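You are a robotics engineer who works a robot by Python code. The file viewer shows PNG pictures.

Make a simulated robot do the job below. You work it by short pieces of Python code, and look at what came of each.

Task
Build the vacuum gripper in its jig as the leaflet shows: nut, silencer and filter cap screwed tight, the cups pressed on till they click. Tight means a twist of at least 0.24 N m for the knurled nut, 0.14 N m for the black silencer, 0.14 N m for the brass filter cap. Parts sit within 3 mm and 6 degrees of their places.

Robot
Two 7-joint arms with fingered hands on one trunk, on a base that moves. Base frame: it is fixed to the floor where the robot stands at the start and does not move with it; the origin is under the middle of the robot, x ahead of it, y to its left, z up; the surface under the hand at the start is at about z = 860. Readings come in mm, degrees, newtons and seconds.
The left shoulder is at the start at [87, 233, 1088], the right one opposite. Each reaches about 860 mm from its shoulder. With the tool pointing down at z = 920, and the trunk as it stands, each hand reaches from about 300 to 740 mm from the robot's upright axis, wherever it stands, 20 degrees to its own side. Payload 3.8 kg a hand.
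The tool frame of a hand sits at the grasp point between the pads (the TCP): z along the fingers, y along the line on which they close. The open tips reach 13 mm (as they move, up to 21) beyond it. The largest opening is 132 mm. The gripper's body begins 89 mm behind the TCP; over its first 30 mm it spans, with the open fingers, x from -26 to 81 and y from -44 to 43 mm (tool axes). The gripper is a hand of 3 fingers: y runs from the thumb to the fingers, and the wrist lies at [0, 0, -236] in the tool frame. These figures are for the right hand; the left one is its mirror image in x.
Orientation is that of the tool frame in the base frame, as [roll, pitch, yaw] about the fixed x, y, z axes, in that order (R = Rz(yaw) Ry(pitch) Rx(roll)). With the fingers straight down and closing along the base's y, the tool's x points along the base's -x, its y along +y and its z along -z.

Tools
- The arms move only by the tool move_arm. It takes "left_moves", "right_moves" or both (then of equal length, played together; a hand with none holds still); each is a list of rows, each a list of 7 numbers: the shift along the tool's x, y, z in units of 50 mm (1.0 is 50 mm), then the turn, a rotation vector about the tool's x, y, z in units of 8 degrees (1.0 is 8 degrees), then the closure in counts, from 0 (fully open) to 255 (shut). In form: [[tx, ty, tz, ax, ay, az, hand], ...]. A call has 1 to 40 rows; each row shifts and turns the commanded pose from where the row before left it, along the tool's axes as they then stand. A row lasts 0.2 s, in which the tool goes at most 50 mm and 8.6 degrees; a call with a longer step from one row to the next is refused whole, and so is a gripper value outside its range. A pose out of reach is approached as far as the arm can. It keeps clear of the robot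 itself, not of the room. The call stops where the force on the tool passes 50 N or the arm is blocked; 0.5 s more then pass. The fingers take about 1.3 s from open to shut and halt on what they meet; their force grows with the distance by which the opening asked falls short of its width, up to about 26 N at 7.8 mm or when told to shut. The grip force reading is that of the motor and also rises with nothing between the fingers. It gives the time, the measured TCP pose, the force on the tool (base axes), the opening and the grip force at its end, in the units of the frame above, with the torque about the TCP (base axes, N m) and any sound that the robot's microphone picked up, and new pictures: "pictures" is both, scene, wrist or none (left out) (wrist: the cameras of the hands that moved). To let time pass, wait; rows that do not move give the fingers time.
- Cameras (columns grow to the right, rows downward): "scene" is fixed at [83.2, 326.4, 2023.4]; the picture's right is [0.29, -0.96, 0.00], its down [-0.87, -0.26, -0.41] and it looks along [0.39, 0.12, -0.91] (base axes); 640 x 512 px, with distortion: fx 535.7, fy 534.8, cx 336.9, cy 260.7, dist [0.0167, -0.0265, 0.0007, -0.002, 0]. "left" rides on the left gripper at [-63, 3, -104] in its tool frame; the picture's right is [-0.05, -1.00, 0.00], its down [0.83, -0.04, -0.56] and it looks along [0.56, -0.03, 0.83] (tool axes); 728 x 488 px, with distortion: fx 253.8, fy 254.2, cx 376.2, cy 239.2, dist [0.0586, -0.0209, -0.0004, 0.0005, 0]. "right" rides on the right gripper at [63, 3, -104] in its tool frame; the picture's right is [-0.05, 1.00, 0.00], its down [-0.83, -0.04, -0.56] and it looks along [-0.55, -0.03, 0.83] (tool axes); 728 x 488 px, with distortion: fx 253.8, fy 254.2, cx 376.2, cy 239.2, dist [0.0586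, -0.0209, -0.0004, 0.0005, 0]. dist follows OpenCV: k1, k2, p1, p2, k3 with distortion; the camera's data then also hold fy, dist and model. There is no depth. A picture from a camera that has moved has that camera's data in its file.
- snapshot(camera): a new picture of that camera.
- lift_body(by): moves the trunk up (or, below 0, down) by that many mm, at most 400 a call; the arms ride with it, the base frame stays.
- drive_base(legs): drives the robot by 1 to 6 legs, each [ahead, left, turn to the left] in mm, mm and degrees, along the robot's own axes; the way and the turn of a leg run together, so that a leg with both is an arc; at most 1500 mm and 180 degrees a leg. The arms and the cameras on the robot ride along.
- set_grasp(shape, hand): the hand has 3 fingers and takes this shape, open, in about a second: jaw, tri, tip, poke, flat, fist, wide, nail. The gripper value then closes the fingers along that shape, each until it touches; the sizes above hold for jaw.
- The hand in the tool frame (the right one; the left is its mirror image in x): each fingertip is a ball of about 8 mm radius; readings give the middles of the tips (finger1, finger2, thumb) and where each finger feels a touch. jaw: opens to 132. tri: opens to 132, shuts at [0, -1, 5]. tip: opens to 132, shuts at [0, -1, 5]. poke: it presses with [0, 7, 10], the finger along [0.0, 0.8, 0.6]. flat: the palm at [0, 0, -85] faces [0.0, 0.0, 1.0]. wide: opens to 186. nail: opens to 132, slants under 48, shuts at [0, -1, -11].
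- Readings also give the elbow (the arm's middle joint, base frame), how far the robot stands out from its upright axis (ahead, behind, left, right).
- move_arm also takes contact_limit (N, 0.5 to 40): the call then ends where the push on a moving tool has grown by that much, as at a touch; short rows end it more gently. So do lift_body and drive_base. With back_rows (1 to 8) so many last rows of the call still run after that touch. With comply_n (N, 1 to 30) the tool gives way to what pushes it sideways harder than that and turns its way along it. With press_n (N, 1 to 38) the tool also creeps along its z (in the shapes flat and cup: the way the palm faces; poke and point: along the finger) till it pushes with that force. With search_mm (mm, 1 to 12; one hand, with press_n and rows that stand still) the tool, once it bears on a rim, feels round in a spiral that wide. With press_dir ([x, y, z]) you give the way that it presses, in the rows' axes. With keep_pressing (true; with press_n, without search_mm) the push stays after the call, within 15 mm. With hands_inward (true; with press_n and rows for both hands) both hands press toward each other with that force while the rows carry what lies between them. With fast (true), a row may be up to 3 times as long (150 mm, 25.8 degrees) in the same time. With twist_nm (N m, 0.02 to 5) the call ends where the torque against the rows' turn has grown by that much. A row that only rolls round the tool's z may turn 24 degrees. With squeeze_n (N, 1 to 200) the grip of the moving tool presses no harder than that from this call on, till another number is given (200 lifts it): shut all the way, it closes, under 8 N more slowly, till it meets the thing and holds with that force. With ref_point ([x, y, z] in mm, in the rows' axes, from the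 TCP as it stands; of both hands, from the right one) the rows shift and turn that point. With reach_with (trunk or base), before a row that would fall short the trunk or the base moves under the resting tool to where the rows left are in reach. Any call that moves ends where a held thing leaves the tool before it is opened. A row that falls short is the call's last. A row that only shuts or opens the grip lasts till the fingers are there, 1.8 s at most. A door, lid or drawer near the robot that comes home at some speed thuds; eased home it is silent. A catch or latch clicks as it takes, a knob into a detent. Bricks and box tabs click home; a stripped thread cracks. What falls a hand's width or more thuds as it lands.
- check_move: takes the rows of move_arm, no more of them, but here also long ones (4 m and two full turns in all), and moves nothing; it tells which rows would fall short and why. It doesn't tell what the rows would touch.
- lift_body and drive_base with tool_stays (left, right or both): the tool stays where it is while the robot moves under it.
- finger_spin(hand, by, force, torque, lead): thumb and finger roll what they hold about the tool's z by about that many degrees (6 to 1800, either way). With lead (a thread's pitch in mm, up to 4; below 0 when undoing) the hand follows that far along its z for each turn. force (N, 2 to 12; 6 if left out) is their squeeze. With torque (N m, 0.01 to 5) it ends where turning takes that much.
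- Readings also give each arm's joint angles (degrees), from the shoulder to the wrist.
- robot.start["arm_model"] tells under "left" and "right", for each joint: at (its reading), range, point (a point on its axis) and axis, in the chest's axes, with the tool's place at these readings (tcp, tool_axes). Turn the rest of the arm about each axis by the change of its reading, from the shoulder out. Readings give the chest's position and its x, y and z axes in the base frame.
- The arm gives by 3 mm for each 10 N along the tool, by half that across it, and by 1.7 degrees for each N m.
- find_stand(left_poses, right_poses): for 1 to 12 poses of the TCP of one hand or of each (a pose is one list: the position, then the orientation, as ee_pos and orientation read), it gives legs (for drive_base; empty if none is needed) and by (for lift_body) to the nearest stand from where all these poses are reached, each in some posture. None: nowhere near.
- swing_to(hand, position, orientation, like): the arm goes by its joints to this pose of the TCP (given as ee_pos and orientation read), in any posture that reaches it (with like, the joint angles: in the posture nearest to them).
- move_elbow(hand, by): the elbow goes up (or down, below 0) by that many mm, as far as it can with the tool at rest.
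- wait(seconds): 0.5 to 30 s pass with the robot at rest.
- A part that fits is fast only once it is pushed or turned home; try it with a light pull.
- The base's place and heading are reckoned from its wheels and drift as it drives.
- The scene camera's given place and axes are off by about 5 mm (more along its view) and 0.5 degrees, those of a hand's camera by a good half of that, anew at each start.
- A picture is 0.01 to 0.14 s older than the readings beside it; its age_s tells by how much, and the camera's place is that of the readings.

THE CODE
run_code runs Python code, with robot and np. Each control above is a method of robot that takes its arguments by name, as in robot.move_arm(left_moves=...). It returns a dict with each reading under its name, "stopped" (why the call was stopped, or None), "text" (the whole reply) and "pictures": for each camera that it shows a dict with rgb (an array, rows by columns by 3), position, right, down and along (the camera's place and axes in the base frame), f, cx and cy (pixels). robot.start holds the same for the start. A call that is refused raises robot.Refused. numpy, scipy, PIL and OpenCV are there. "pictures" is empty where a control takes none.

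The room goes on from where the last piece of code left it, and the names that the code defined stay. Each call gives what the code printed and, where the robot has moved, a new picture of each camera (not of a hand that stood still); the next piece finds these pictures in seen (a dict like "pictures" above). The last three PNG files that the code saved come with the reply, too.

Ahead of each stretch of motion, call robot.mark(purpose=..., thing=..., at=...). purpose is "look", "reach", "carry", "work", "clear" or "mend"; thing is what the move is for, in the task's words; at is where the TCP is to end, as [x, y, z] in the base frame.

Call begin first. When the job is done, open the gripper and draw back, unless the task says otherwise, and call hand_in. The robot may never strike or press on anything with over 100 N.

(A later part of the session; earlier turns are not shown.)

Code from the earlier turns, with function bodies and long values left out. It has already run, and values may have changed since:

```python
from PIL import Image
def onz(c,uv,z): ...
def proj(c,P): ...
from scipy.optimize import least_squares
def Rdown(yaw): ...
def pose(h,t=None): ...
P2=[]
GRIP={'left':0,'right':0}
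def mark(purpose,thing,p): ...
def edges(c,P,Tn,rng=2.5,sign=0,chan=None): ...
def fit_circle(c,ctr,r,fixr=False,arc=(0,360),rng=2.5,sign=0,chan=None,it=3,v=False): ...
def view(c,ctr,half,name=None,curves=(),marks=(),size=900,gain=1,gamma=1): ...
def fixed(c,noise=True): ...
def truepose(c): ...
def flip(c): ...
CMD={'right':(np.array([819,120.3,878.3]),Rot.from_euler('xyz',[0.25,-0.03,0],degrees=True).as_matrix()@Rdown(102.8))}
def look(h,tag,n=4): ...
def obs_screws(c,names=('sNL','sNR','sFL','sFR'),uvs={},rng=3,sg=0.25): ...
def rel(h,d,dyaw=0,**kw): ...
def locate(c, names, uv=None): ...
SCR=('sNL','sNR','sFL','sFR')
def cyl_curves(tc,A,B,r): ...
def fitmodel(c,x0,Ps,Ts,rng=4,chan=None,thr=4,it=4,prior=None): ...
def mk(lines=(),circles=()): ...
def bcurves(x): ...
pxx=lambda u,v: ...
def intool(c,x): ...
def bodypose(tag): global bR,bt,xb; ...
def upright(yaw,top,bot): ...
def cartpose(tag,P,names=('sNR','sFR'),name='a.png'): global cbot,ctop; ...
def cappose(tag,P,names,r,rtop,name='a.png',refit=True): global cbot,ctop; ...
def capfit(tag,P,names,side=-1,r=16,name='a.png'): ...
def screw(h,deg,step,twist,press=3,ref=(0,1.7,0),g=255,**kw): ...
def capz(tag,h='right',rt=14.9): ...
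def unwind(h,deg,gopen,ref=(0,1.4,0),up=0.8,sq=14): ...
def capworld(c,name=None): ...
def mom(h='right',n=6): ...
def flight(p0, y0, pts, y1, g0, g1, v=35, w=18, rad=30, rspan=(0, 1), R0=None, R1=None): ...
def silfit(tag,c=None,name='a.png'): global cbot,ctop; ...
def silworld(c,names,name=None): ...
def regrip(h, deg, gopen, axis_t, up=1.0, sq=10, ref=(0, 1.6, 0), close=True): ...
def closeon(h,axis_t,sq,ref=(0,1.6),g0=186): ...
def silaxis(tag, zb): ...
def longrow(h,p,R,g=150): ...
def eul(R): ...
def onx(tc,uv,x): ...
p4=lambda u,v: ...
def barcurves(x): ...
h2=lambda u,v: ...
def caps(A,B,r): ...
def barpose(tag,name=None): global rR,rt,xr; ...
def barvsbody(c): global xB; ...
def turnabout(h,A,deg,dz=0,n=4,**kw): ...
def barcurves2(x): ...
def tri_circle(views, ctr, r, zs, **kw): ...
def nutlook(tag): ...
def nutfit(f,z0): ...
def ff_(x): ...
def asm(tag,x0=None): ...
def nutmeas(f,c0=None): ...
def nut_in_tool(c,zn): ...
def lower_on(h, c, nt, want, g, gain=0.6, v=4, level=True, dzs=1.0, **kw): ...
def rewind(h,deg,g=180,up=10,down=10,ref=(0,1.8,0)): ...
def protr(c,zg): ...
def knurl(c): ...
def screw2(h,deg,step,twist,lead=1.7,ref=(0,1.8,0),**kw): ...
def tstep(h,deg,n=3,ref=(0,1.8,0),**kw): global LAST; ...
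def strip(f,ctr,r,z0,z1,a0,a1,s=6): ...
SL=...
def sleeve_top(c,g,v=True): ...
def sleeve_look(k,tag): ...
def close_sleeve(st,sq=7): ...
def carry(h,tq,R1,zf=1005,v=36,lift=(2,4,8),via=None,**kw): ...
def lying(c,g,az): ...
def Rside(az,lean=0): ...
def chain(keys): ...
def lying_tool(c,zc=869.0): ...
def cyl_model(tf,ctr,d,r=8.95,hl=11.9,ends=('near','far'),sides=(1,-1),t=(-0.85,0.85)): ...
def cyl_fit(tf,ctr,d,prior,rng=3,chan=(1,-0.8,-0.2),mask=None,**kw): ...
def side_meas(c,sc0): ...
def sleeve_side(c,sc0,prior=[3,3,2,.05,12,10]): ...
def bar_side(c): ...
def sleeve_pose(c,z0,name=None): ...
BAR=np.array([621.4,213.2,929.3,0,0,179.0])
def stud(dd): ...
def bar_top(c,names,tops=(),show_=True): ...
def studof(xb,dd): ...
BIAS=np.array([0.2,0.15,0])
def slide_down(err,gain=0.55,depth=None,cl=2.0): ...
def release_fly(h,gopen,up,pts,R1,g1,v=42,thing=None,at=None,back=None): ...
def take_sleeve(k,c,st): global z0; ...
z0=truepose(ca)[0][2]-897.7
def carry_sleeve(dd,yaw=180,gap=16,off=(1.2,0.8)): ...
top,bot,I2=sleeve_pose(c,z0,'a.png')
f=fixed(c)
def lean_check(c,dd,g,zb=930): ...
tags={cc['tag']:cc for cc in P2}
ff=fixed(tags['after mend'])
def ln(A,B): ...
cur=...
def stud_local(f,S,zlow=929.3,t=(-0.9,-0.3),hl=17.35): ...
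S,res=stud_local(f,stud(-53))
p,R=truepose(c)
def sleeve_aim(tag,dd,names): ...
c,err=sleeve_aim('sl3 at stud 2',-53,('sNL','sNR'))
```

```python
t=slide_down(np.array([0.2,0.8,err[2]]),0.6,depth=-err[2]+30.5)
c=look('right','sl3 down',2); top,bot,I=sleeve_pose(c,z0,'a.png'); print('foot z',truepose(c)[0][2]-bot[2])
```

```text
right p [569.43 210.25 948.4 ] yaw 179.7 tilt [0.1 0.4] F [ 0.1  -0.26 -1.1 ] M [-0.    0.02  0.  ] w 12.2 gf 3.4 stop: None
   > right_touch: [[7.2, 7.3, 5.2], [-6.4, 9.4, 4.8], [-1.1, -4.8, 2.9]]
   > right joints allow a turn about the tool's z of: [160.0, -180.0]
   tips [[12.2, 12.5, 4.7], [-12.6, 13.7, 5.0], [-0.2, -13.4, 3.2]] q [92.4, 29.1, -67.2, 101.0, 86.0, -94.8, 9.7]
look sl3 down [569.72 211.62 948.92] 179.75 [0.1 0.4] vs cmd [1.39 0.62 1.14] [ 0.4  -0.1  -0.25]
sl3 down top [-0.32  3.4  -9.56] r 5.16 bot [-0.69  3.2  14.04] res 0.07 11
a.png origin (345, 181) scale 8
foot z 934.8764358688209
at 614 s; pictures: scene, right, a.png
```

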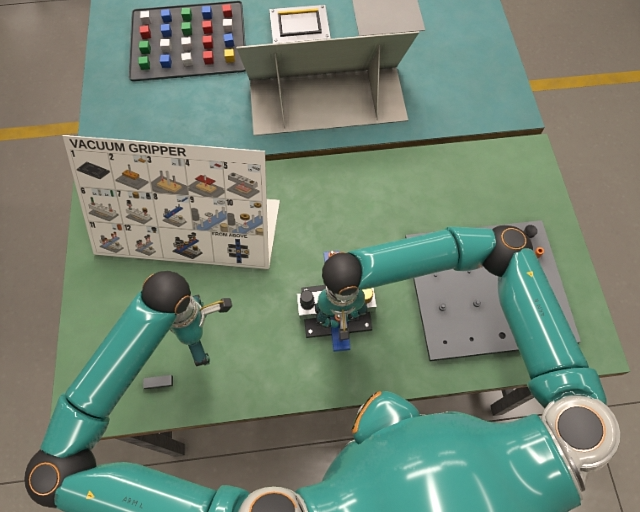

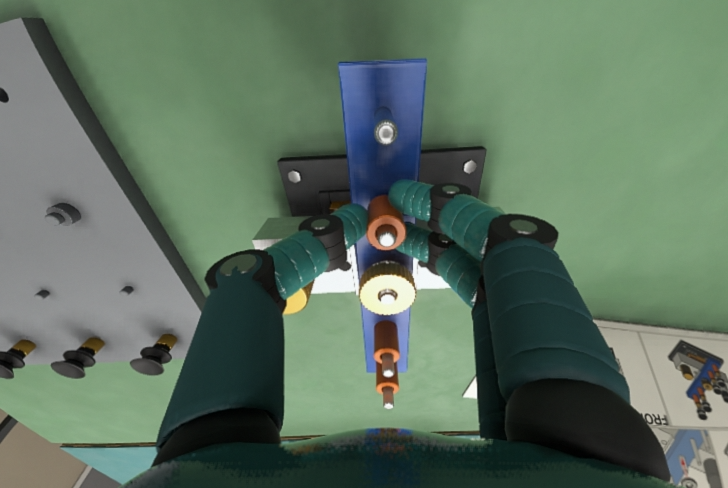

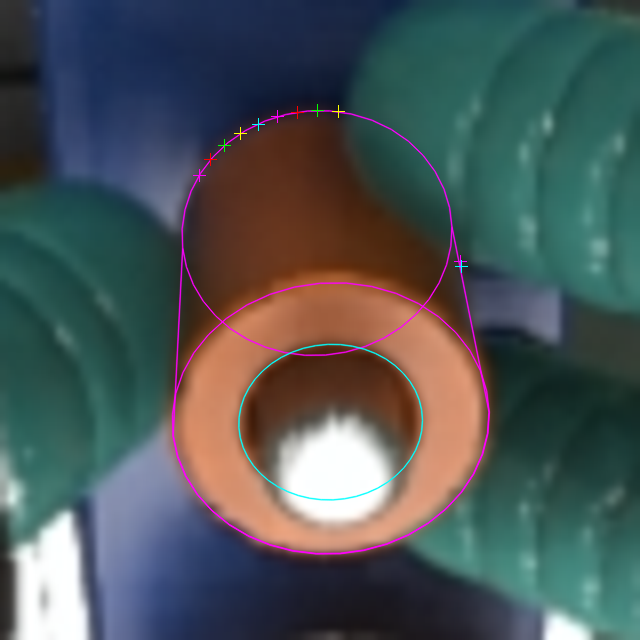

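```python
SG_=np.array([0.0,3.1,-6.8])
R1=Rdown(168); tp=SL[4]-R1@SG_; mark('reach','sleeve',tp)
CMD['right']=(CMD['right'][0],truepose(c)[1])
t=release_fly('right',204,1002,[(600,60,1002),tp+[0,0,70],tp+[0,0,21]],R1,200)
c,st=sleeve_look(4,'over sl4')
```

```text
right p [ 695.15 -280.4   916.6 ] yaw 168.3 tilt [-0.37 -0.33] F [ 0.06 -1.34  0.7 ] M [-0.01 -0.03  0.03] w 28.1 gf 0.2 stop: None
   > right joints allow a turn about the tool's z of: [220.0, -120.0]
   tips [[12.0, 21.7, 5.3], [-11.9, 22.4, 5.1], [0.2, -22.8, 3.8]] q [60.6, 90.9, -57.3, 94.4, 95.2, -79.8, -49.7]
[]
look over sl4 [ 696.12 -280.28  916.35] 168.27 [-0.34 -0.31] vs cmd [ 1.07 -0.25  4.45] [-0.31  0.34  0.27]
rim [ 0.72  3.46 18.64] 8.84 0.06 hole [ 0.76  3.44 18.64] 4.77 0.23
a.png origin (339, 159) scale 9
at 619 s; pictures: scene, right, a.png
```

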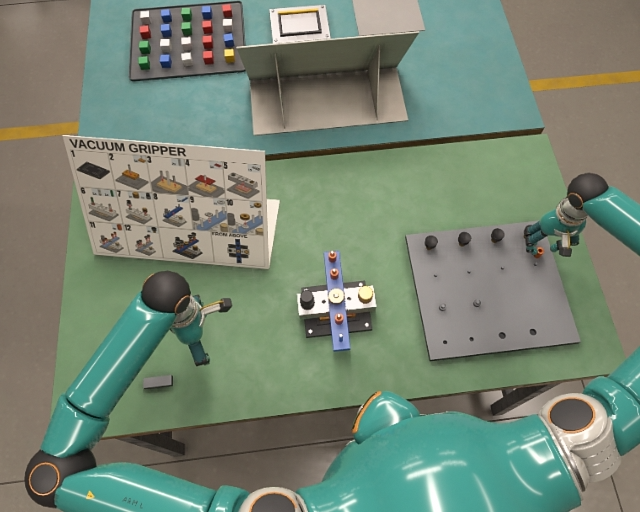

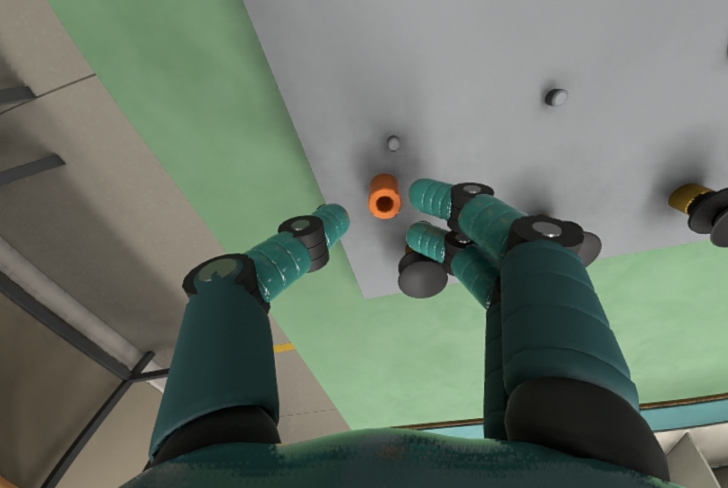

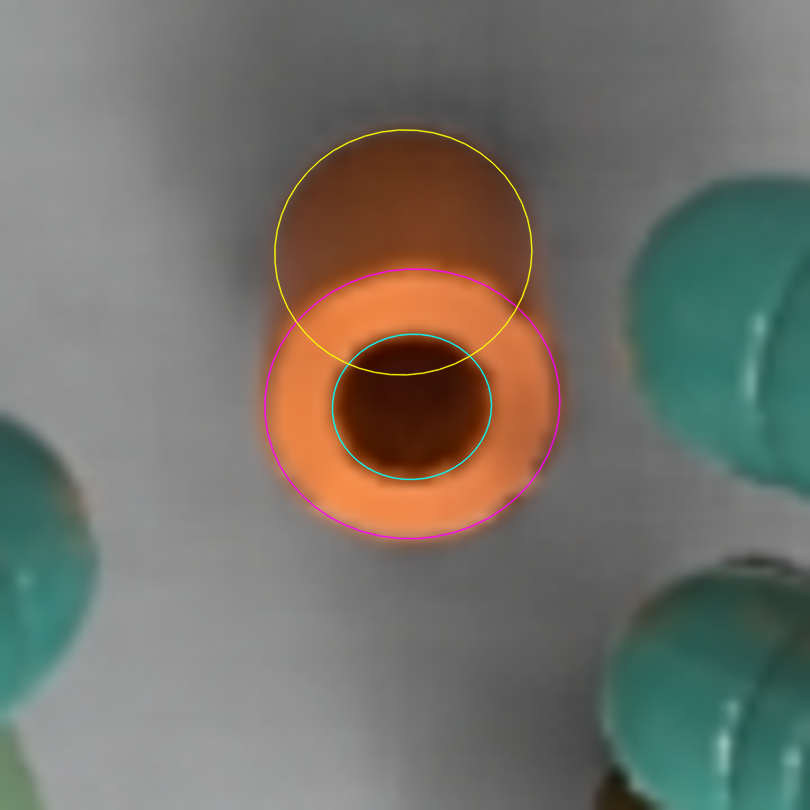

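```python
c,st,ok=take_sleeve(4,c,st-[0,0,1.5])
```

```text
right p [ 695.95 -281.31  890.8 ] yaw 168.4 tilt [0.33 0.14] F [-0.14  0.17  0.3 ] M [ 0.01  0.03 -0.01] w 26.8 gf 0.0 stop: None
   > right joints allow a turn about the tool's z of: [220.0, -120.0]
   tips [[11.6, 20.9, 4.7], [-11.7, 21.8, 4.9], [0.0, -21.9, 4.3]] q [57.8, 90.0, -57.9, 94.5, 93.8, -75.8, -49.5]
asked [ -0.43   0.22 -23.96]
look at sl4 [ 696.62 -280.46  891.19] 168.33 [0.29 0.17] vs cmd [ 0.92 -0.39 -1.21] [ 0.17 -0.29  0.06]
rim [ 0.09  3.06 -6.51] 9.03 0.05 hole [-0.3   2.95 -6.51] 4.95 0.26
a.png origin (340, 185) scale 9
right p [ 695.85 -281.26  891.  ] yaw 168.4 tilt [0.33 0.14] F [ 0.15 -0.4  -0.2 ] M [0.01 0.02 0.  ] w 9.3 gf 2.9 stop: None
   > right_touch: [[6.9, 8.1, 5.1], [-5.8, 8.4, 5.5], [-1.0, -4.3, 4.3]]
   > right joints allow a turn about the tool's z of: [220.0, -120.0]
   tips [[11.9, 13.7, 4.8], [-11.8, 12.6, 4.4], [0.6, -12.5, 4.6]] q [57.8, 90.1, -57.9, 94.5, 93.9, -75.8, -49.5]
look sl4 gripped [ 696.54 -280.4   891.39] 168.33 [0.3  0.18] vs cmd [ 0.84 -0.34 -1.01] [ 0.18 -0.3   0.06]
sl4 gripped top [-0.69  3.46 -6.31] r 4.76 bot [-0.83  3.05 17.29] res 0.05 9
b.png origin (345, 178) scale 8
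at 624 s; pictures: scene, right, a.png, b.png
```

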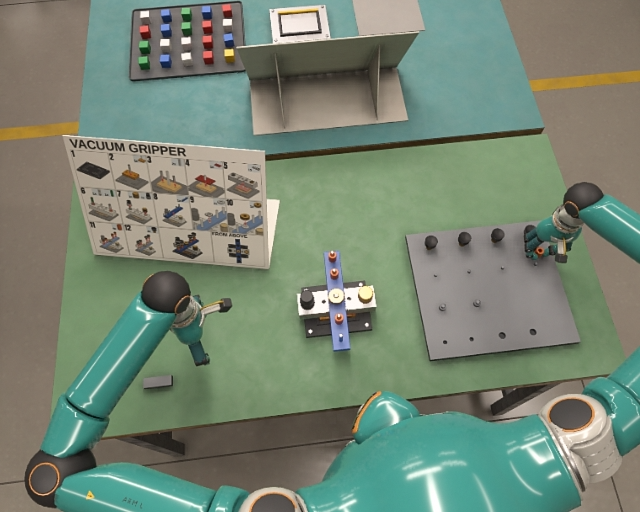

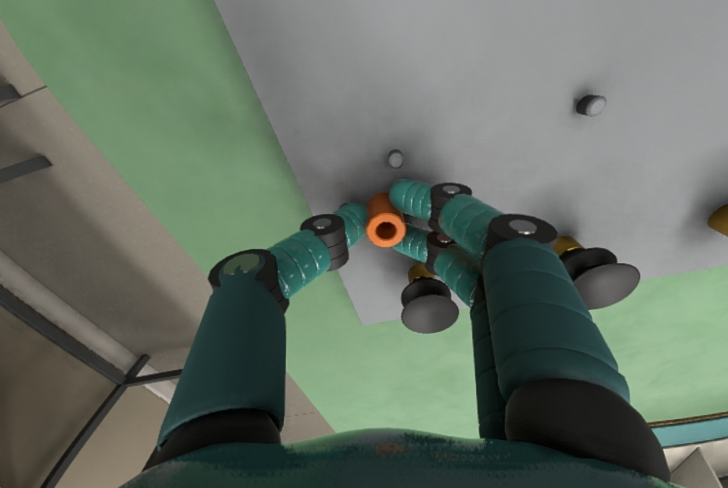

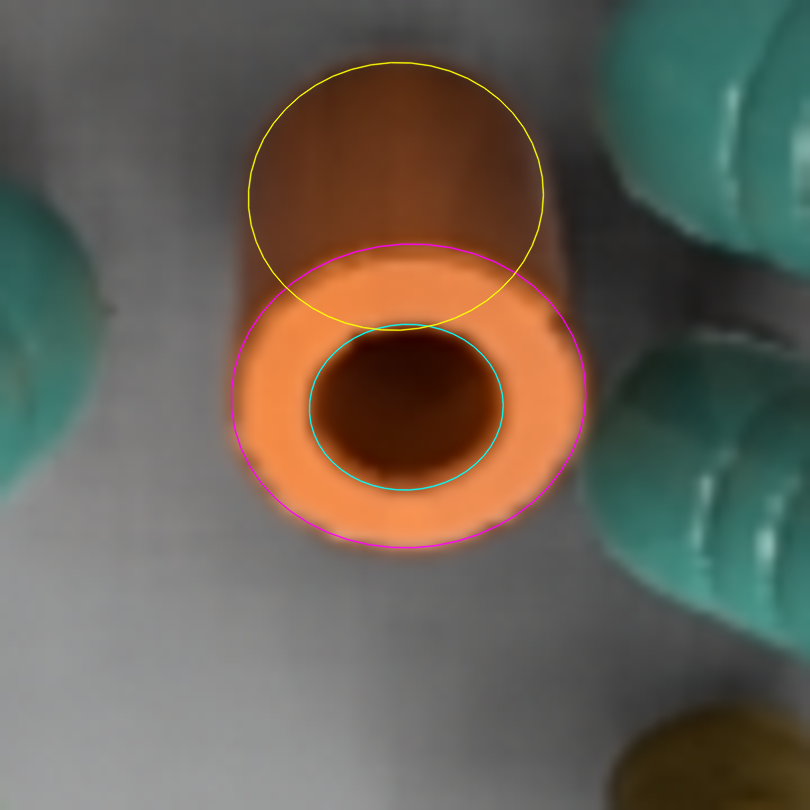

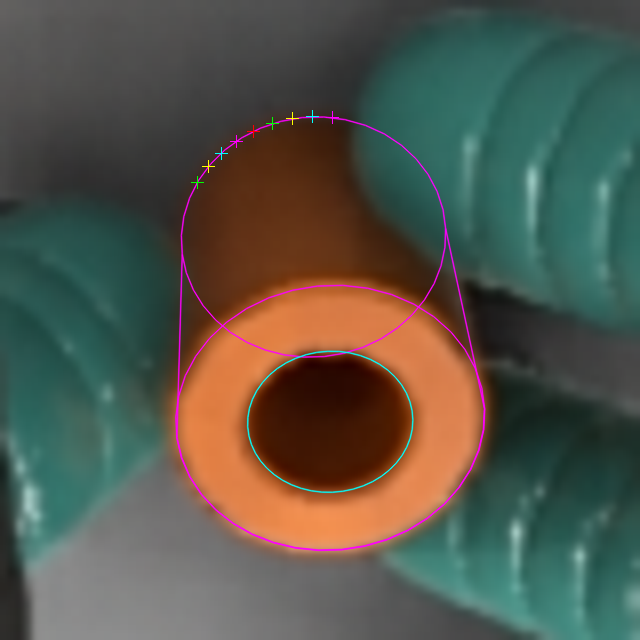

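```python
t=carry_sleeve(-96,gap=13,off=(0,0.3))
c,err=sleeve_aim('sl4 over stud',-96,('sNL','sNR'))
Image.fromarray(c['rgb']).resize((1456,976),Image.BICUBIC).save('b.png')
```

```text
right p [526.16 212.05 992.8 ] yaw 180.0 tilt [ 0.4 -0.1] F [ 0.46 -0.2   1.1 ] M [-0.01  0.    0.03] w 8.2 gf 4.3 stop: None
   > right_touch: [[7.4, 9.3, 5.4], [-7.0, 9.5, 4.7], [-0.5, -4.5, 4.3]]
   > right joints allow a turn about the tool's z of: [150.0, -190.0]
   tips [[12.1, 12.4, 6.1], [-11.8, 12.6, 4.4], [0.6, -12.2, 2.7]] q [96.4, 28.1, -63.9, 107.4, 91.0, -98.8, 18.4]
look sl4 over stud [526.   212.09 992.49] 180.01 [ 0.34 -0.07] vs cmd [ 0.18 -0.22 -1.8 ] [-0.07 -0.34  0.01]
sl4 over stud top [-1.16  4.44 -6.31] r 5.01 bot [-0.63  3.33 17.29] res 0.00 9
sNL fail
sl4 over stud sNR [ 0.69 -1.2   0.  ] r 4.90 rms 0.12
n [-0.29  0.69 -0.34  0.06  0.03  0.02] res [ 0.46 -0.31]
   stud [526.27 214.95 964.  ] model [526.22 215.11 964.  ] err [ -0.31  -1.13 -10.83] lean [0.5 3.1]
a.png origin (337, 149) scale 9
at 629 s; pictures: scene, right, a.png, b.png
```

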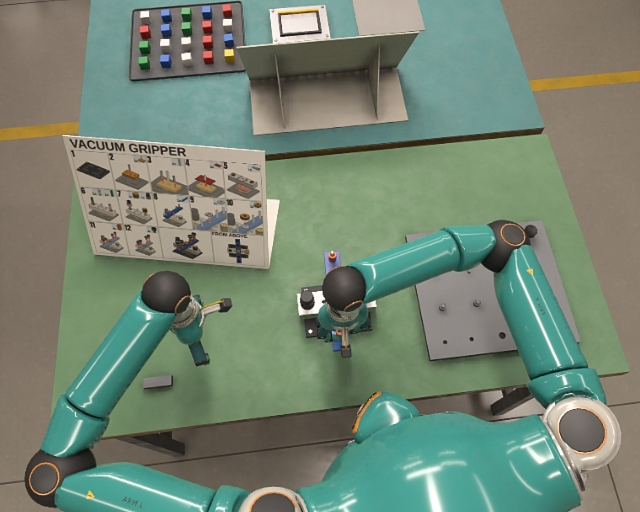

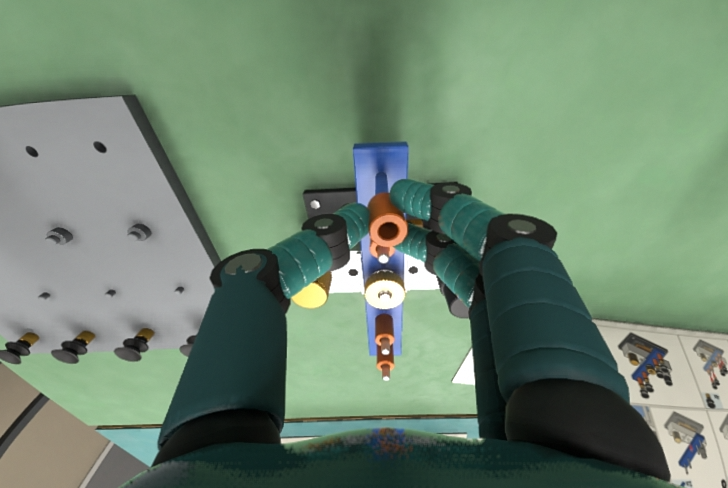

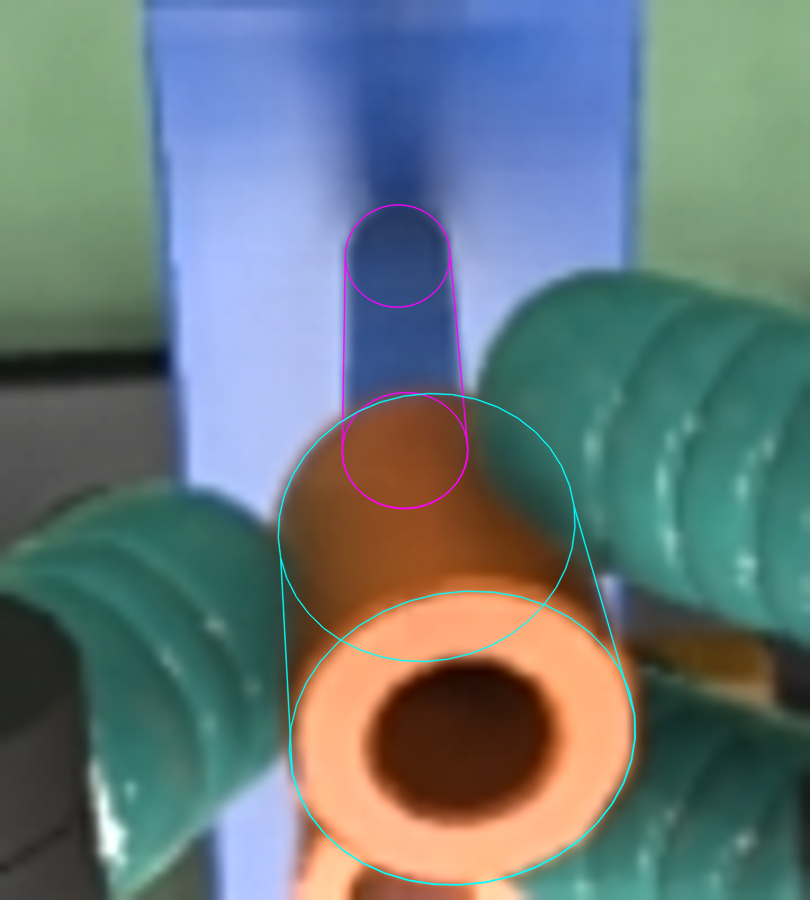

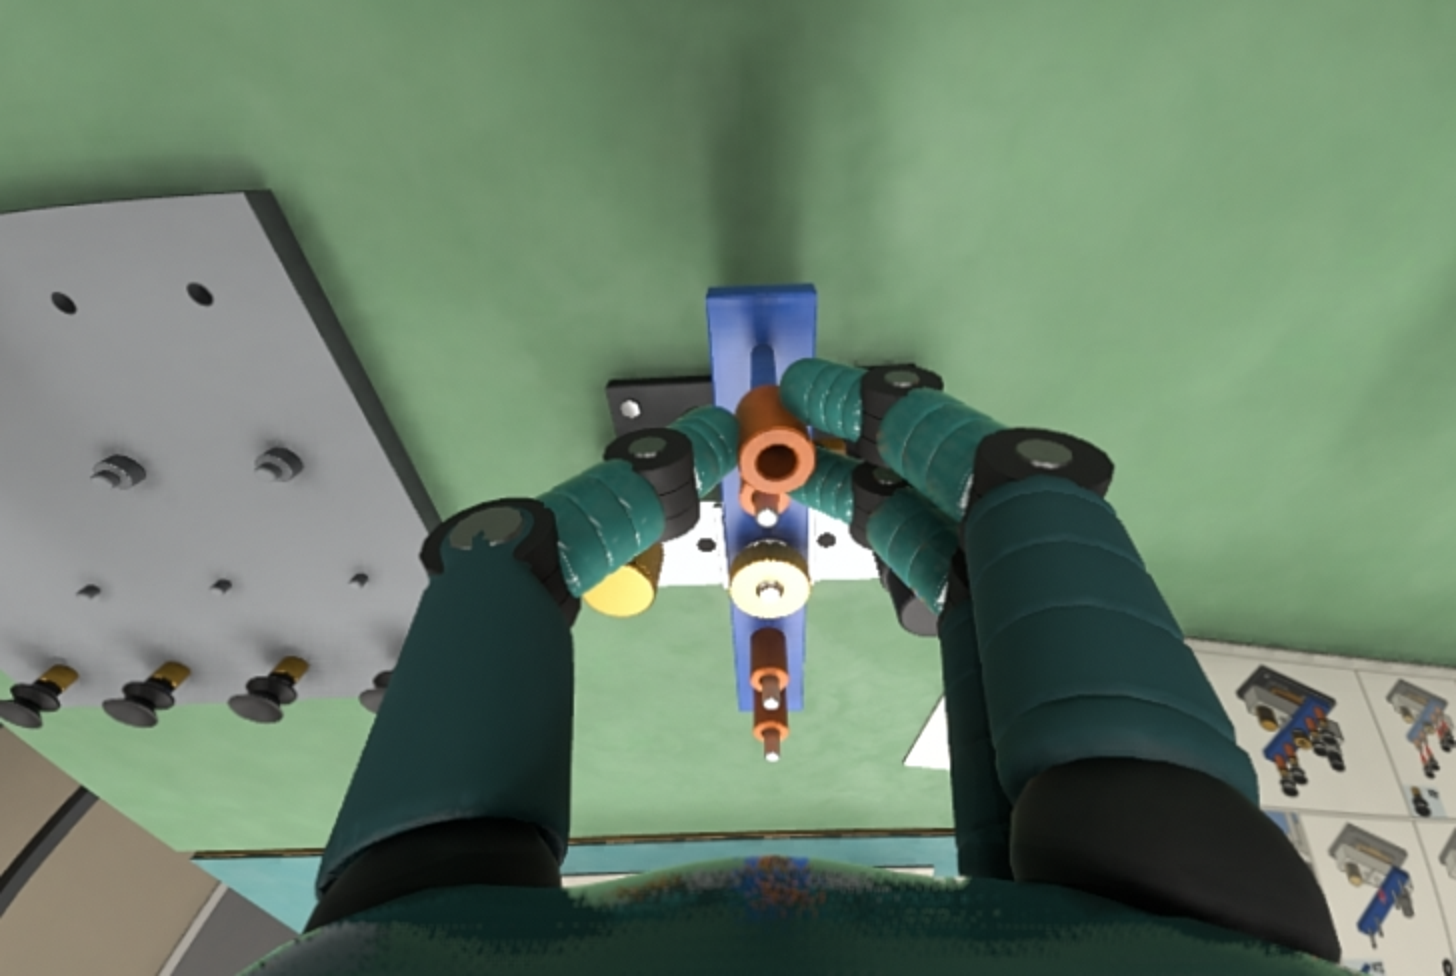

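```python
import inspect
print(pose('right'), CMD, GRIP, err, z0)
```

```text
(array([526.16, 212.05, 992.8 ]), array([[-1.  ,  0.  ,  0.01],
       [-0.  ,  1.  , -0.  ],
       [-0.01, -0.  , -1.  ]])) {'right': (array([525.82, 212.31, 994.29]), array([[-1.,  0.,  0.],
       [ 0.,  1.,  0.],
       [ 0.,  0., -1.]])), 'left': (array([ 544.38,  489.46, 1007.  ]), array([[-0.17,  0.99, -0.01],
       [ 0.99,  0.17, -0.  ],
       [-0.  , -0.01, -1.  ]]))} {'left': 110.0, 'right': 255.0} [ -0.31  -1.13 -10.83] -6.311087044158285
at 629 s; pictures: none, as the robot has not moved
```

```python
mark('carry','sleeve',[526,212,947.3])
t=rel('right', np.r_[err[:2]*0.55, err[2]+3-0.6], pk=dict(v=6), contact_limit=2)
c,err=sleeve_aim('sl4b',-96,('sNR',))
```

```text
right p [525.   211.91 985.5 ] yaw 180.0 tilt [0.4 0. ] F [-0.03 -0.31 -0.8 ] M [-0.01  0.02  0.  ] w 8.2 gf 4.2 stop: None
   > right_touch: [[6.6, 9.4, 4.8], [-7.5, 9.5, 5.1], [0.5, -5.1, 4.0]]
   > right joints allow a turn about the tool's z of: [150.0, -190.0]
   tips [[12.1, 12.4, 6.1], [-11.8, 12.6, 4.4], [0.6, -12.2, 2.7]] q [95.7, 28.1, -64.5, 107.4, 90.1, -98.2, 18.2]
look sl4b [526.95 212.33 984.7 ] 179.99 [0.4  0.03] vs cmd [ 1.3   0.64 -1.16] [ 0.03 -0.4  -0.01]
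sl4b top [-1.14  4.43 -6.31] r 5.01 bot [-0.64  3.33 17.29] res 0.09 9
sl4b sNR [ 0.26 -0.3   0.  ] r 4.87 rms 0.11
n [-0.12  0.17 -0.11  0.01  0.01  0.  ] res [ 0.11 -0.11]
   stud [526.59 215.05 964.  ] model [526.22 215.11 964.  ] err [-1.18 -0.66 -3.3 ] lean [0.3 3. ]
a.png origin (337, 153) scale 9
at 630 s; pictures: scene, right, a.png
```

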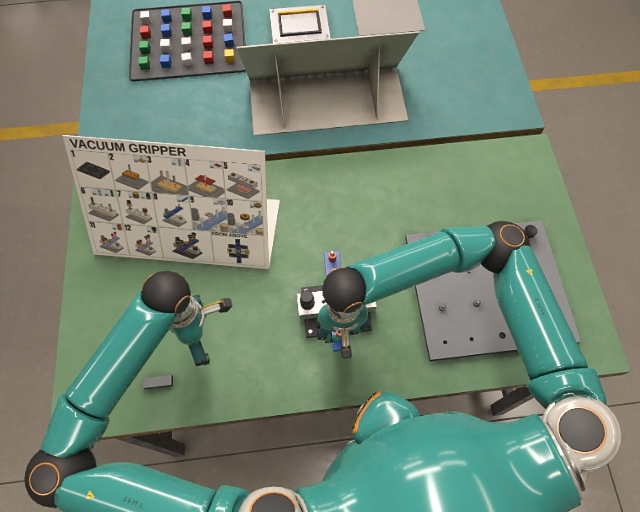

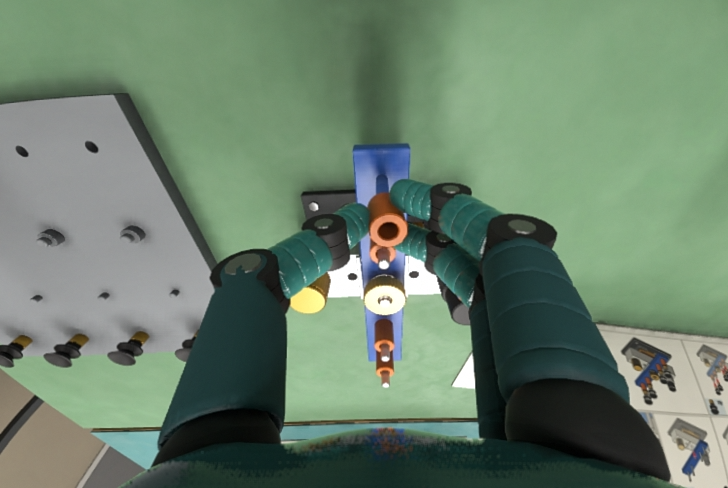

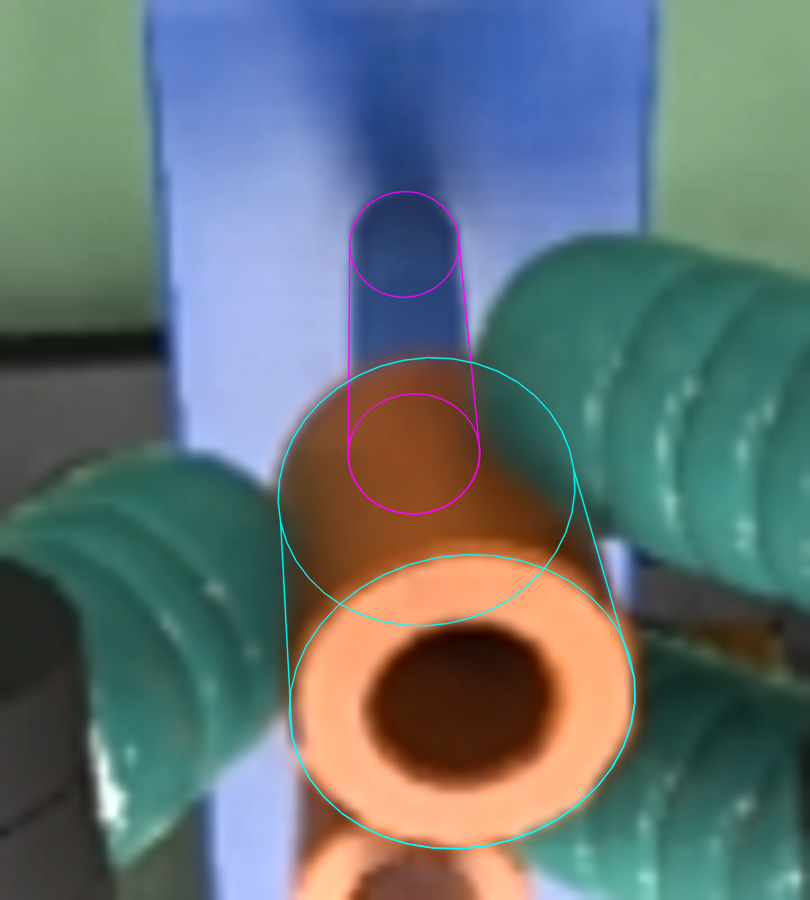

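```python
t=slide_down(err,0.55,depth=-err[2]+31)
c=look('right','sl4c',2)
```

```text
right p [526.09 211.64 951.7 ] yaw 180.0 tilt [ 0.4 -0.1] F [ 0.49 -1.1   0.  ] M [0.   0.01 0.03] w 8.8 gf 3.6 stop: None
   > right_touch: [[6.9, 8.1, 4.6], [-7.0, 8.1, 4.3], [-0.1, -5.1, 4.4]]
   > right joints allow a turn about the tool's z of: [150.0, -190.0]
   tips [[12.6, 13.0, 5.4], [-11.8, 12.0, 5.2], [0.6, -12.2, 2.7]] q [92.5, 27.4, -67.3, 107.9, 86.1, -95.9, 18.1]
look sl4c [526.03 211.89 951.11] 179.99 [ 0.32 -0.  ] vs cmd [ 1.03  0.56 -0.46] [-0.   -0.32 -0.01]
at 633 s; pictures: scene, right
```

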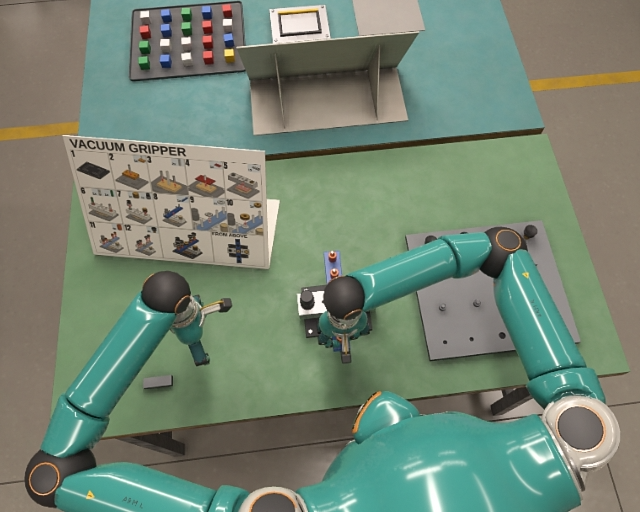

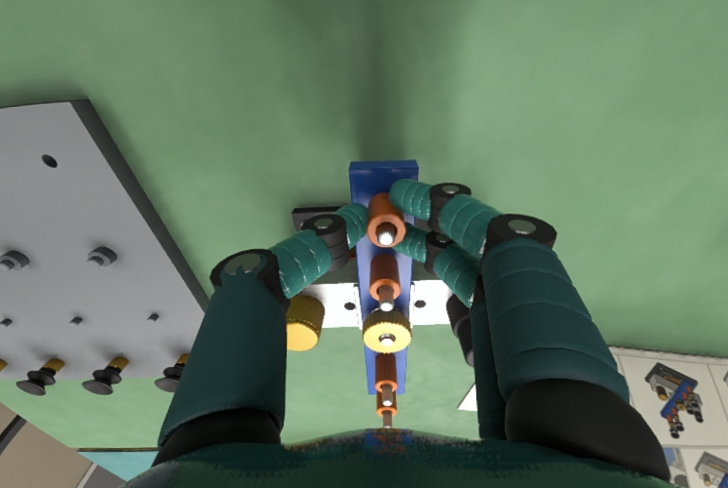

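```python
CUP0=[np.array([746,u,874.]) for u in (-27,-106,-186,-266)]
L=[]
for i,c_ in enumerate(P2):
    if c_['cam']!='right': continue
    try: f=fixed(c_)
    except Exception as e: continue
    for k,q in enumerate(CUP0):
        v=q+[0,0,17]-f['position']
        if v@f['along']<20: continue
        uv=proj(f,q+[0,0,17])
        if 20<uv[0]<708 and 20<uv[1]<430:
            L.append((round(np.linalg.norm(v)),i,c_['tag'],k,np.round(uv).tolist(),round(np.degrees(np.arcsin(-v[2]/np.linalg.norm(v))))))
L.sort()
for l in L[:45]: print(l)
print(len(P2))
```

```text
(130, 98, 'at silencer', 1, [223.0, 132.0], 59)
(130, 99, 'silencer gripped', 1, [223.0, 133.0], 59)
(152, 205, 'at sl4', 3, [423.0, 289.0], 44)
(152, 206, 'sl4 gripped', 3, [423.0, 289.0], 44)
(158, 61, 'over body', 3, [515.0, 87.0], 49)
(159, 27, 'cap set', 1, [655.0, 107.0], 46)
(159, 47, 'over body', 3, [505.0, 98.0], 49)
(168, 27, 'cap set', 0, [560.0, 33.0], 43)
(171, 98, 'at silencer', 0, [231.0, 274.0], 41)
(171, 99, 'silencer gripped', 0, [231.0, 275.0], 41)
(171, 204, 'over sl4', 3, [418.0, 263.0], 51)
(172, 173, 'sl1 gripped', 0, [398.0, 314.0], 40)
(172, 205, 'at sl4', 2, [577.0, 262.0], 38)
(172, 206, 'sl4 gripped', 2, [577.0, 262.0], 38)
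(173, 172, 'at sl1', 0, [398.0, 311.0], 41)
(177, 97, 'over silencer', 1, [269.0, 112.0], 68)
(179, 86, 'at cap', 2, [167.0, 260.0], 38)
(179, 87, 'cap gripped', 2, [166.0, 260.0], 38)
(180, 177, 'at lying sleeve', 0, [385.0, 403.0], 24)
(180, 178, 'lying gripped', 0, [388.0, 402.0], 24)
(181, 173, 'sl1 gripped', 1, [274.0, 311.0], 38)
(182, 172, 'at sl1', 1, [275.0, 309.0], 38)
(185, 171, 'over sl1', 0, [397.0, 298.0], 44)
(185, 179, 'lying lifted', 0, [387.0, 383.0], 27)
(185, 180, 'lying lifted 2', 0, [387.0, 383.0], 27)
(186, 27, 'cap set', 2, [576.0, 266.0], 38)
(188, 204, 'over sl4', 2, [551.0, 238.0], 44)
(194, 171, 'over sl1', 1, [284.0, 296.0], 41)
(197, 176, 'over lying sleeve', 0, [385.0, 351.0], 33)
(200, 196, 'at sl3', 3, [394.0, 360.0], 31)
(200, 197, 'sl3 gripped', 3, [394.0, 360.0], 31)
(200, 198, 'sl3 gripped', 3, [394.0, 360.0], 31)
(201, 86, 'at cap', 1, [276.0, 337.0], 33)
(201, 87, 'cap gripped', 1, [276.0, 337.0], 33)
(208, 97, 'over silencer', 0, [265.0, 226.0], 52)
(214, 195, 'over sl3', 3, [389.0, 327.0], 37)
(217, 196, 'at sl3', 2, [510.0, 358.0], 28)
(217, 197, 'sl3 gripped', 2, [510.0, 358.0], 28)
(217, 198, 'sl3 gripped', 2, [510.0, 359.0], 28)
(220, 113, 'bar down', 0, [21.0, 297.0], 25)
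(221, 173, 'sl1 gripped', 2, [141.0, 310.0], 30)
(222, 110, 'at bar', 0, [22.0, 294.0], 25)
(222, 172, 'at sl1', 2, [143.0, 307.0], 31)
(224, 143, 'nut gripped 2', 2, [142.0, 334.0], 27)
(225, 142, 'at nut 2', 2, [146.0, 331.0], 28)
210
at 633 s; pictures: none, as the robot has not moved
```

```python
ims=[]
for i,k in [(98,1),(205,3),(173,0),(177,0),(196,3),(113,0)]:
    f=fixed(P2[i]); I=view(f,CUP0[k]+[0,0,17],40,None,size=480,gain=1.5,gamma=0.7); ims.append(I)
Image.fromarray(np.vstack([np.hstack(ims[:3]),np.hstack(ims[3:])])).save('a.png')
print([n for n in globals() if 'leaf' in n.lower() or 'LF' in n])
```

```text
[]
at 633 s; pictures: a.png
```

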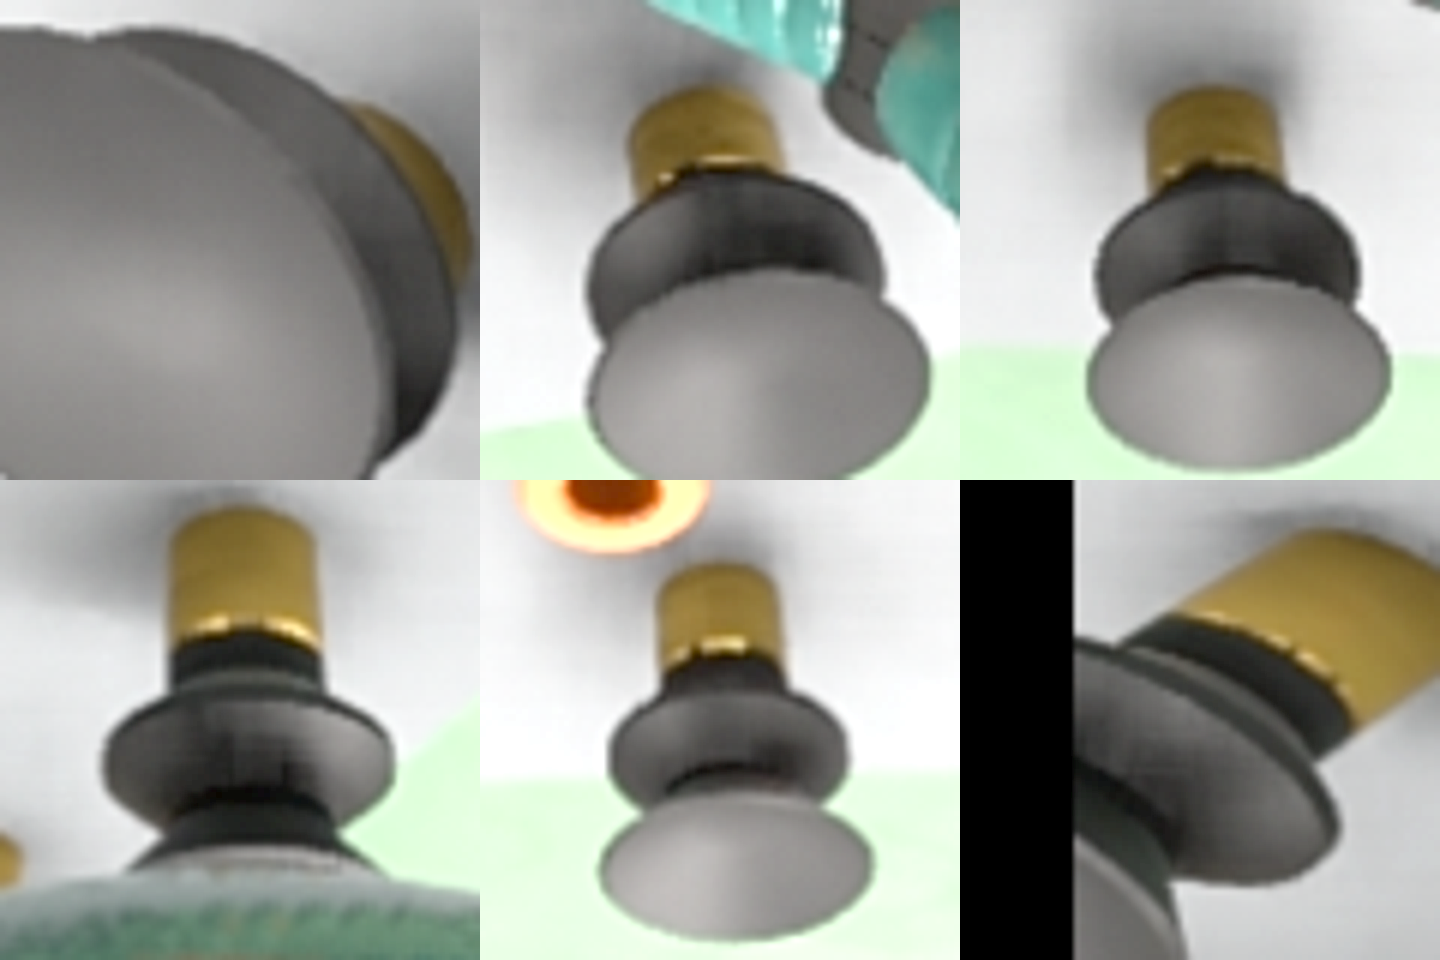

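```python
rho=lambda r:np.sign(r)*0.4*np.sqrt(np.log1p((r/0.4)**2))
CP=np.array([6.95,12.2,21.0,14.6,33.5])  # stem r, disc r, disc h, lip r, lip h
def basis(f,ctr,d):
    d=np.array(d,float)/np.linalg.norm(d); v=f['position']-ctr; v_=v-(v@d)*d; e2=v_/np.linalg.norm(v_); return np.cross(d,e2),e2,d
def ring(ctr,e1,e2,r,a):
    a=np.radians(np.array(a,float))[:,None]; return ctr+r*(np.sin(a)*e1+np.cos(a)*e2), np.cos(a)*e1-np.sin(a)*e2
def cup_model(f,foot,d=(0,0,1),cp=None):
    cp=CP if cp is None else cp; foot=np.array(foot,float); e1,e2,d=basis(f,foot,d)
    Ps,Ts=cyl_model(f,foot+d*6.5,d,r=cp[0],hl=6.5,ends=('far',),t=(-0.85,0.1))
    Pd,Td=ring(foot+d*cp[2],e1,e2,cp[1],np.r_[np.linspace(-100,-40,9),np.linspace(40,100,9)])
    Pl,Tl=ring(foot+d*cp[4],e1,e2,cp[3],np.linspace(-180,180,36,endpoint=False))
    return np.vstack([Ps,Pd,Pl]),np.vstack([Ts,Td,Tl]),np.r_[[0]*len(Ps),[1]*len(Pd),[2]*len(Pl)]
def cup_curves(f,foot,d=(0,0,1),cp=None):
    cp=CP if cp is None else cp; foot=np.array(foot,float); e1,e2,d=basis(f,foot,d); a=np.linspace(0,360,60)
    return [cyl_curves(f,foot,foot+d*13,cp[0]),ring(foot+d*cp[2],e1,e2,cp[1],a)[0],ring(foot+d*cp[4],e1,e2,cp[3],a)[0]]
V=[(205,3),(173,0),(196,3),(204,3),(171,0),(176,0),(173,1),(204,2)]
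fs=[fixed(P2[i]) for i,k in V]; x=np.r_[CP,np.zeros(2*len(V))]
for it in range(6):
    E=[]
    for j,(i,k) in enumerate(V):
        P,Tn,lab=cup_model(fs[j],CUP0[k]+np.r_[x[5+2*j:7+2*j],0],cp=x[:5]); e,s_,n=edges(fs[j],P,Tn,4 if it<2 else 1.5); E.append((e,n,s_>0.15*np.percentile(s_,70)))
    def fun(y):
        r=[]
        for j,(i,k) in enumerate(V):
            P,_,_=cup_model(fs[j],CUP0[k]+np.r_[y[5+2*j:7+2*j],0],cp=y[:5]); e,n,ok=E[j]; r.append(rho(((proj(fs[j],P)-e)*n).sum(1)[ok]))
        return np.concatenate(r)
    s=least_squares(fun,x); x=s.x
print(np.round(x[:5],2),np.median(np.abs(s.fun)))
ims=[]
for j,(i,k) in enumerate(V):
    ft=CUP0[k]+np.r_[x[5+2*j:7+2*j],0]; print(k,np.round(ft,2))
    if j<6: ims.append(view(fs[j],ft+[0,0,17],40,None,curves=cup_curves(fs[j],ft,cp=x[:5]),size=480,gain=1.5,gamma=0.7))
Image.fromarray(np.vstack([np.hstack(ims[:3]),np.hstack(ims[3:])])).save('a.png')
```

```text
[ 7.98 14.11 19.9  15.06 32.78] 0.09971235354768188
3 [ 748.62 -266.19  874.  ]
0 [747.8  -24.44 874.  ]
3 [ 748.09 -265.42  874.  ]
3 [ 747.08 -265.62  874.  ]
0 [745.86 -25.22 874.  ]
0 [745.57 -26.82 874.  ]
1 [ 747.94 -105.44  874.  ]
2 [ 746.9  -184.74  874.  ]
at 633 s; pictures: a.png
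```

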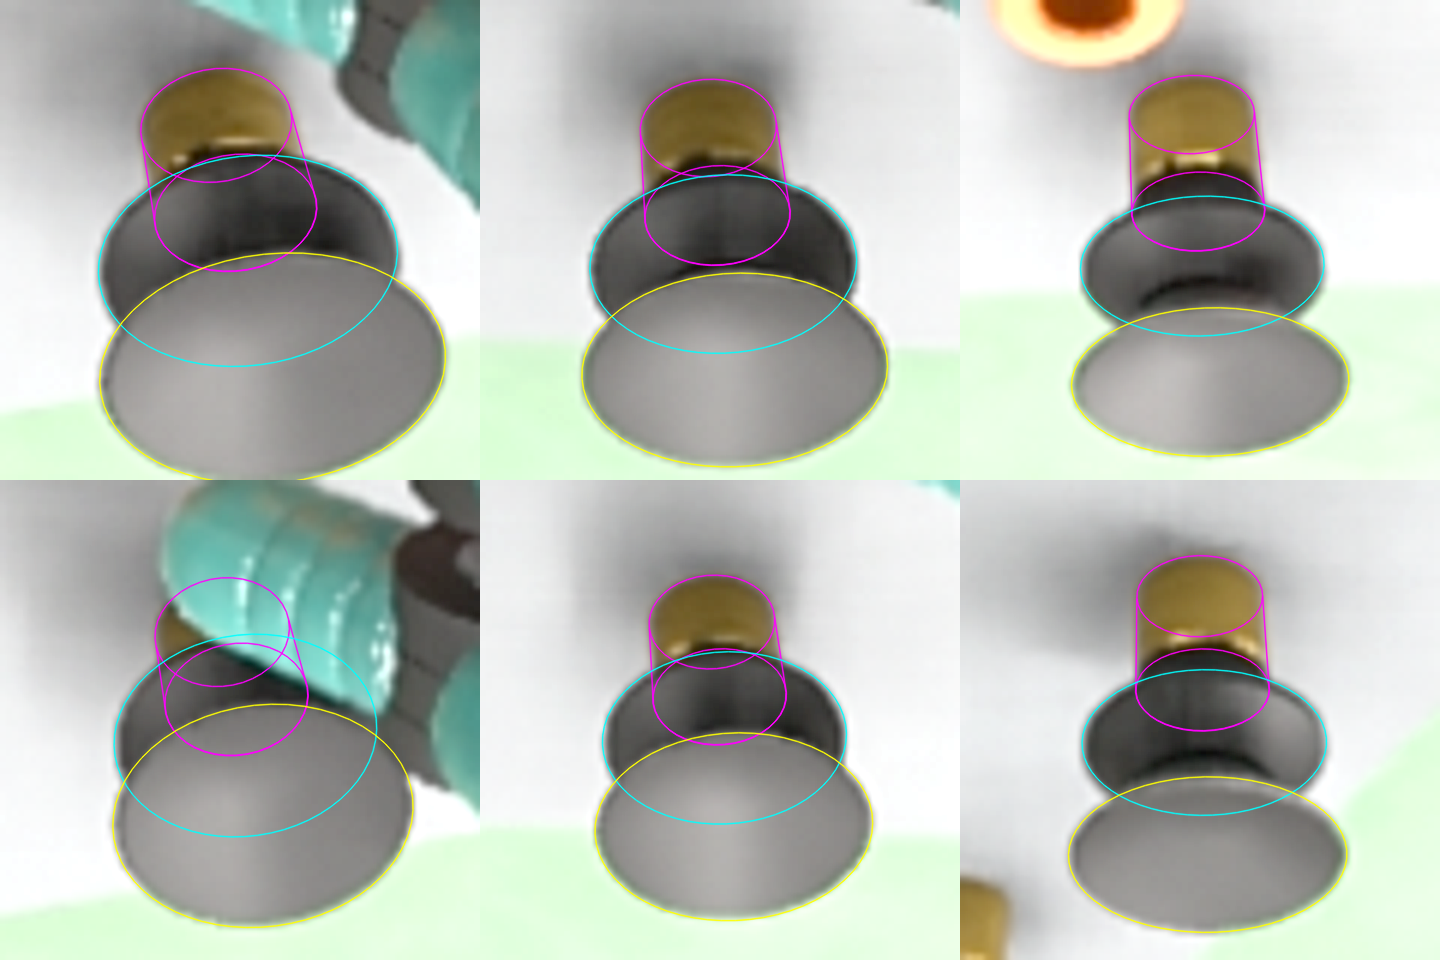

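```python
CP=np.array([8.0,14.1,19.9,15.05,32.8])
CUP=[np.array([746.5,-25.5,874.]),np.array([747,-105.5,874.]),np.array([747,-185.3,874.]),np.array([747.3,-265.7,874.])]
WANT=np.array([-0.3,2.5,30.4])   # cup's foot in the tool frame at the grasp
def cup_tcp(k,R1): return CUP[k]-R1@WANT
R1=Rdown(180); tq=cup_tcp(0,R1)
mark('reach','cup',tq)
t=release_fly('right',204,1004,[np.array([715,10,990.]),tq+[0,0,34]],R1,150)
c=look('right','over cup0',3)
```

```text
right p [746.09 -25.81 936.1 ] yaw 180.0 tilt [0.4 0. ] F [0.38 0.6  0.1 ] M [ 0.02  0.   -0.01] w 53.5 gf 0.0 stop: None
   > right joints allow a turn about the tool's z of: [200.0, -130.0]
   tips [[12.0, 35.1, 5.7], [-12.6, 35.0, 4.7], [0.7, -35.3, 4.8]] q [80.8, 58.0, -61.8, 88.2, 86.3, -92.0, -33.7]
[]
look over cup0 [746.24 -25.98 936.57] 180.03 [0.33 0.05] vs cmd [ 0.04  2.02 -1.83] [ 0.05 -0.33  0.03]
at 637 s; pictures: scene, right
```

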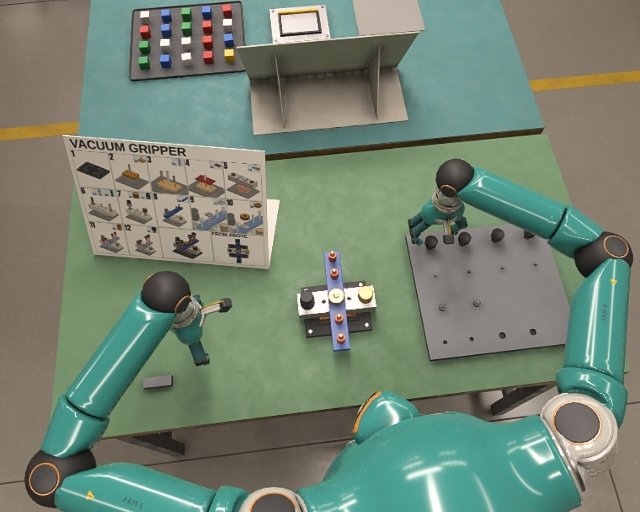

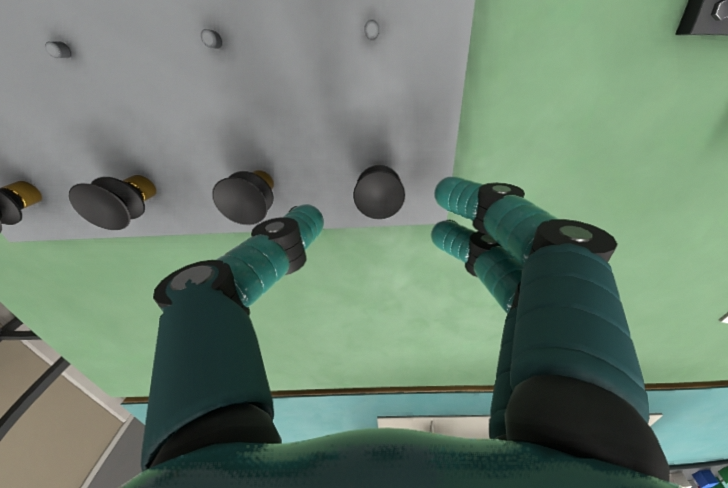

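```python
def cup_stand(c,k,name='a.png'):
    f=fixed(c); x=np.zeros(2); ft0=CUP[k].copy()
    for it in range(5):
        P,Tn,lab=cup_model(f,ft0+np.r_[x,0]); e,s_,n=edges(f,P,Tn,5 if it<1 else 1.5); ok=(s_>0.15*np.percentile(s_,70))&(lab>0)
        s=least_squares(lambda y:rho(((proj(f,cup_model(f,ft0+np.r_[y,0])[0])-e)*n).sum(1)[ok]),x); x=s.x
    ft=ft0+np.r_[x,0]; p,R=truepose(c); nt=R.T@(ft-p)
    print('cup',k,np.round(ft,2),'tool',np.round(nt,2),'res %.2f'%np.median(np.abs(s.fun)),ok.sum())
    view(f,ft+[0,0,25],(95,55),name,curves=cup_curves(f,ft),size=950,gain=1.5,gamma=0.7)
    return nt
nt=cup_stand(c,0)
```

```text
cup 0 [745.87 -25.5  874.  ] tool [ 0.73  0.42 62.57] res 0.20 44
a.png origin (283, 136) scale 5
at 637 s; pictures: a.png
```

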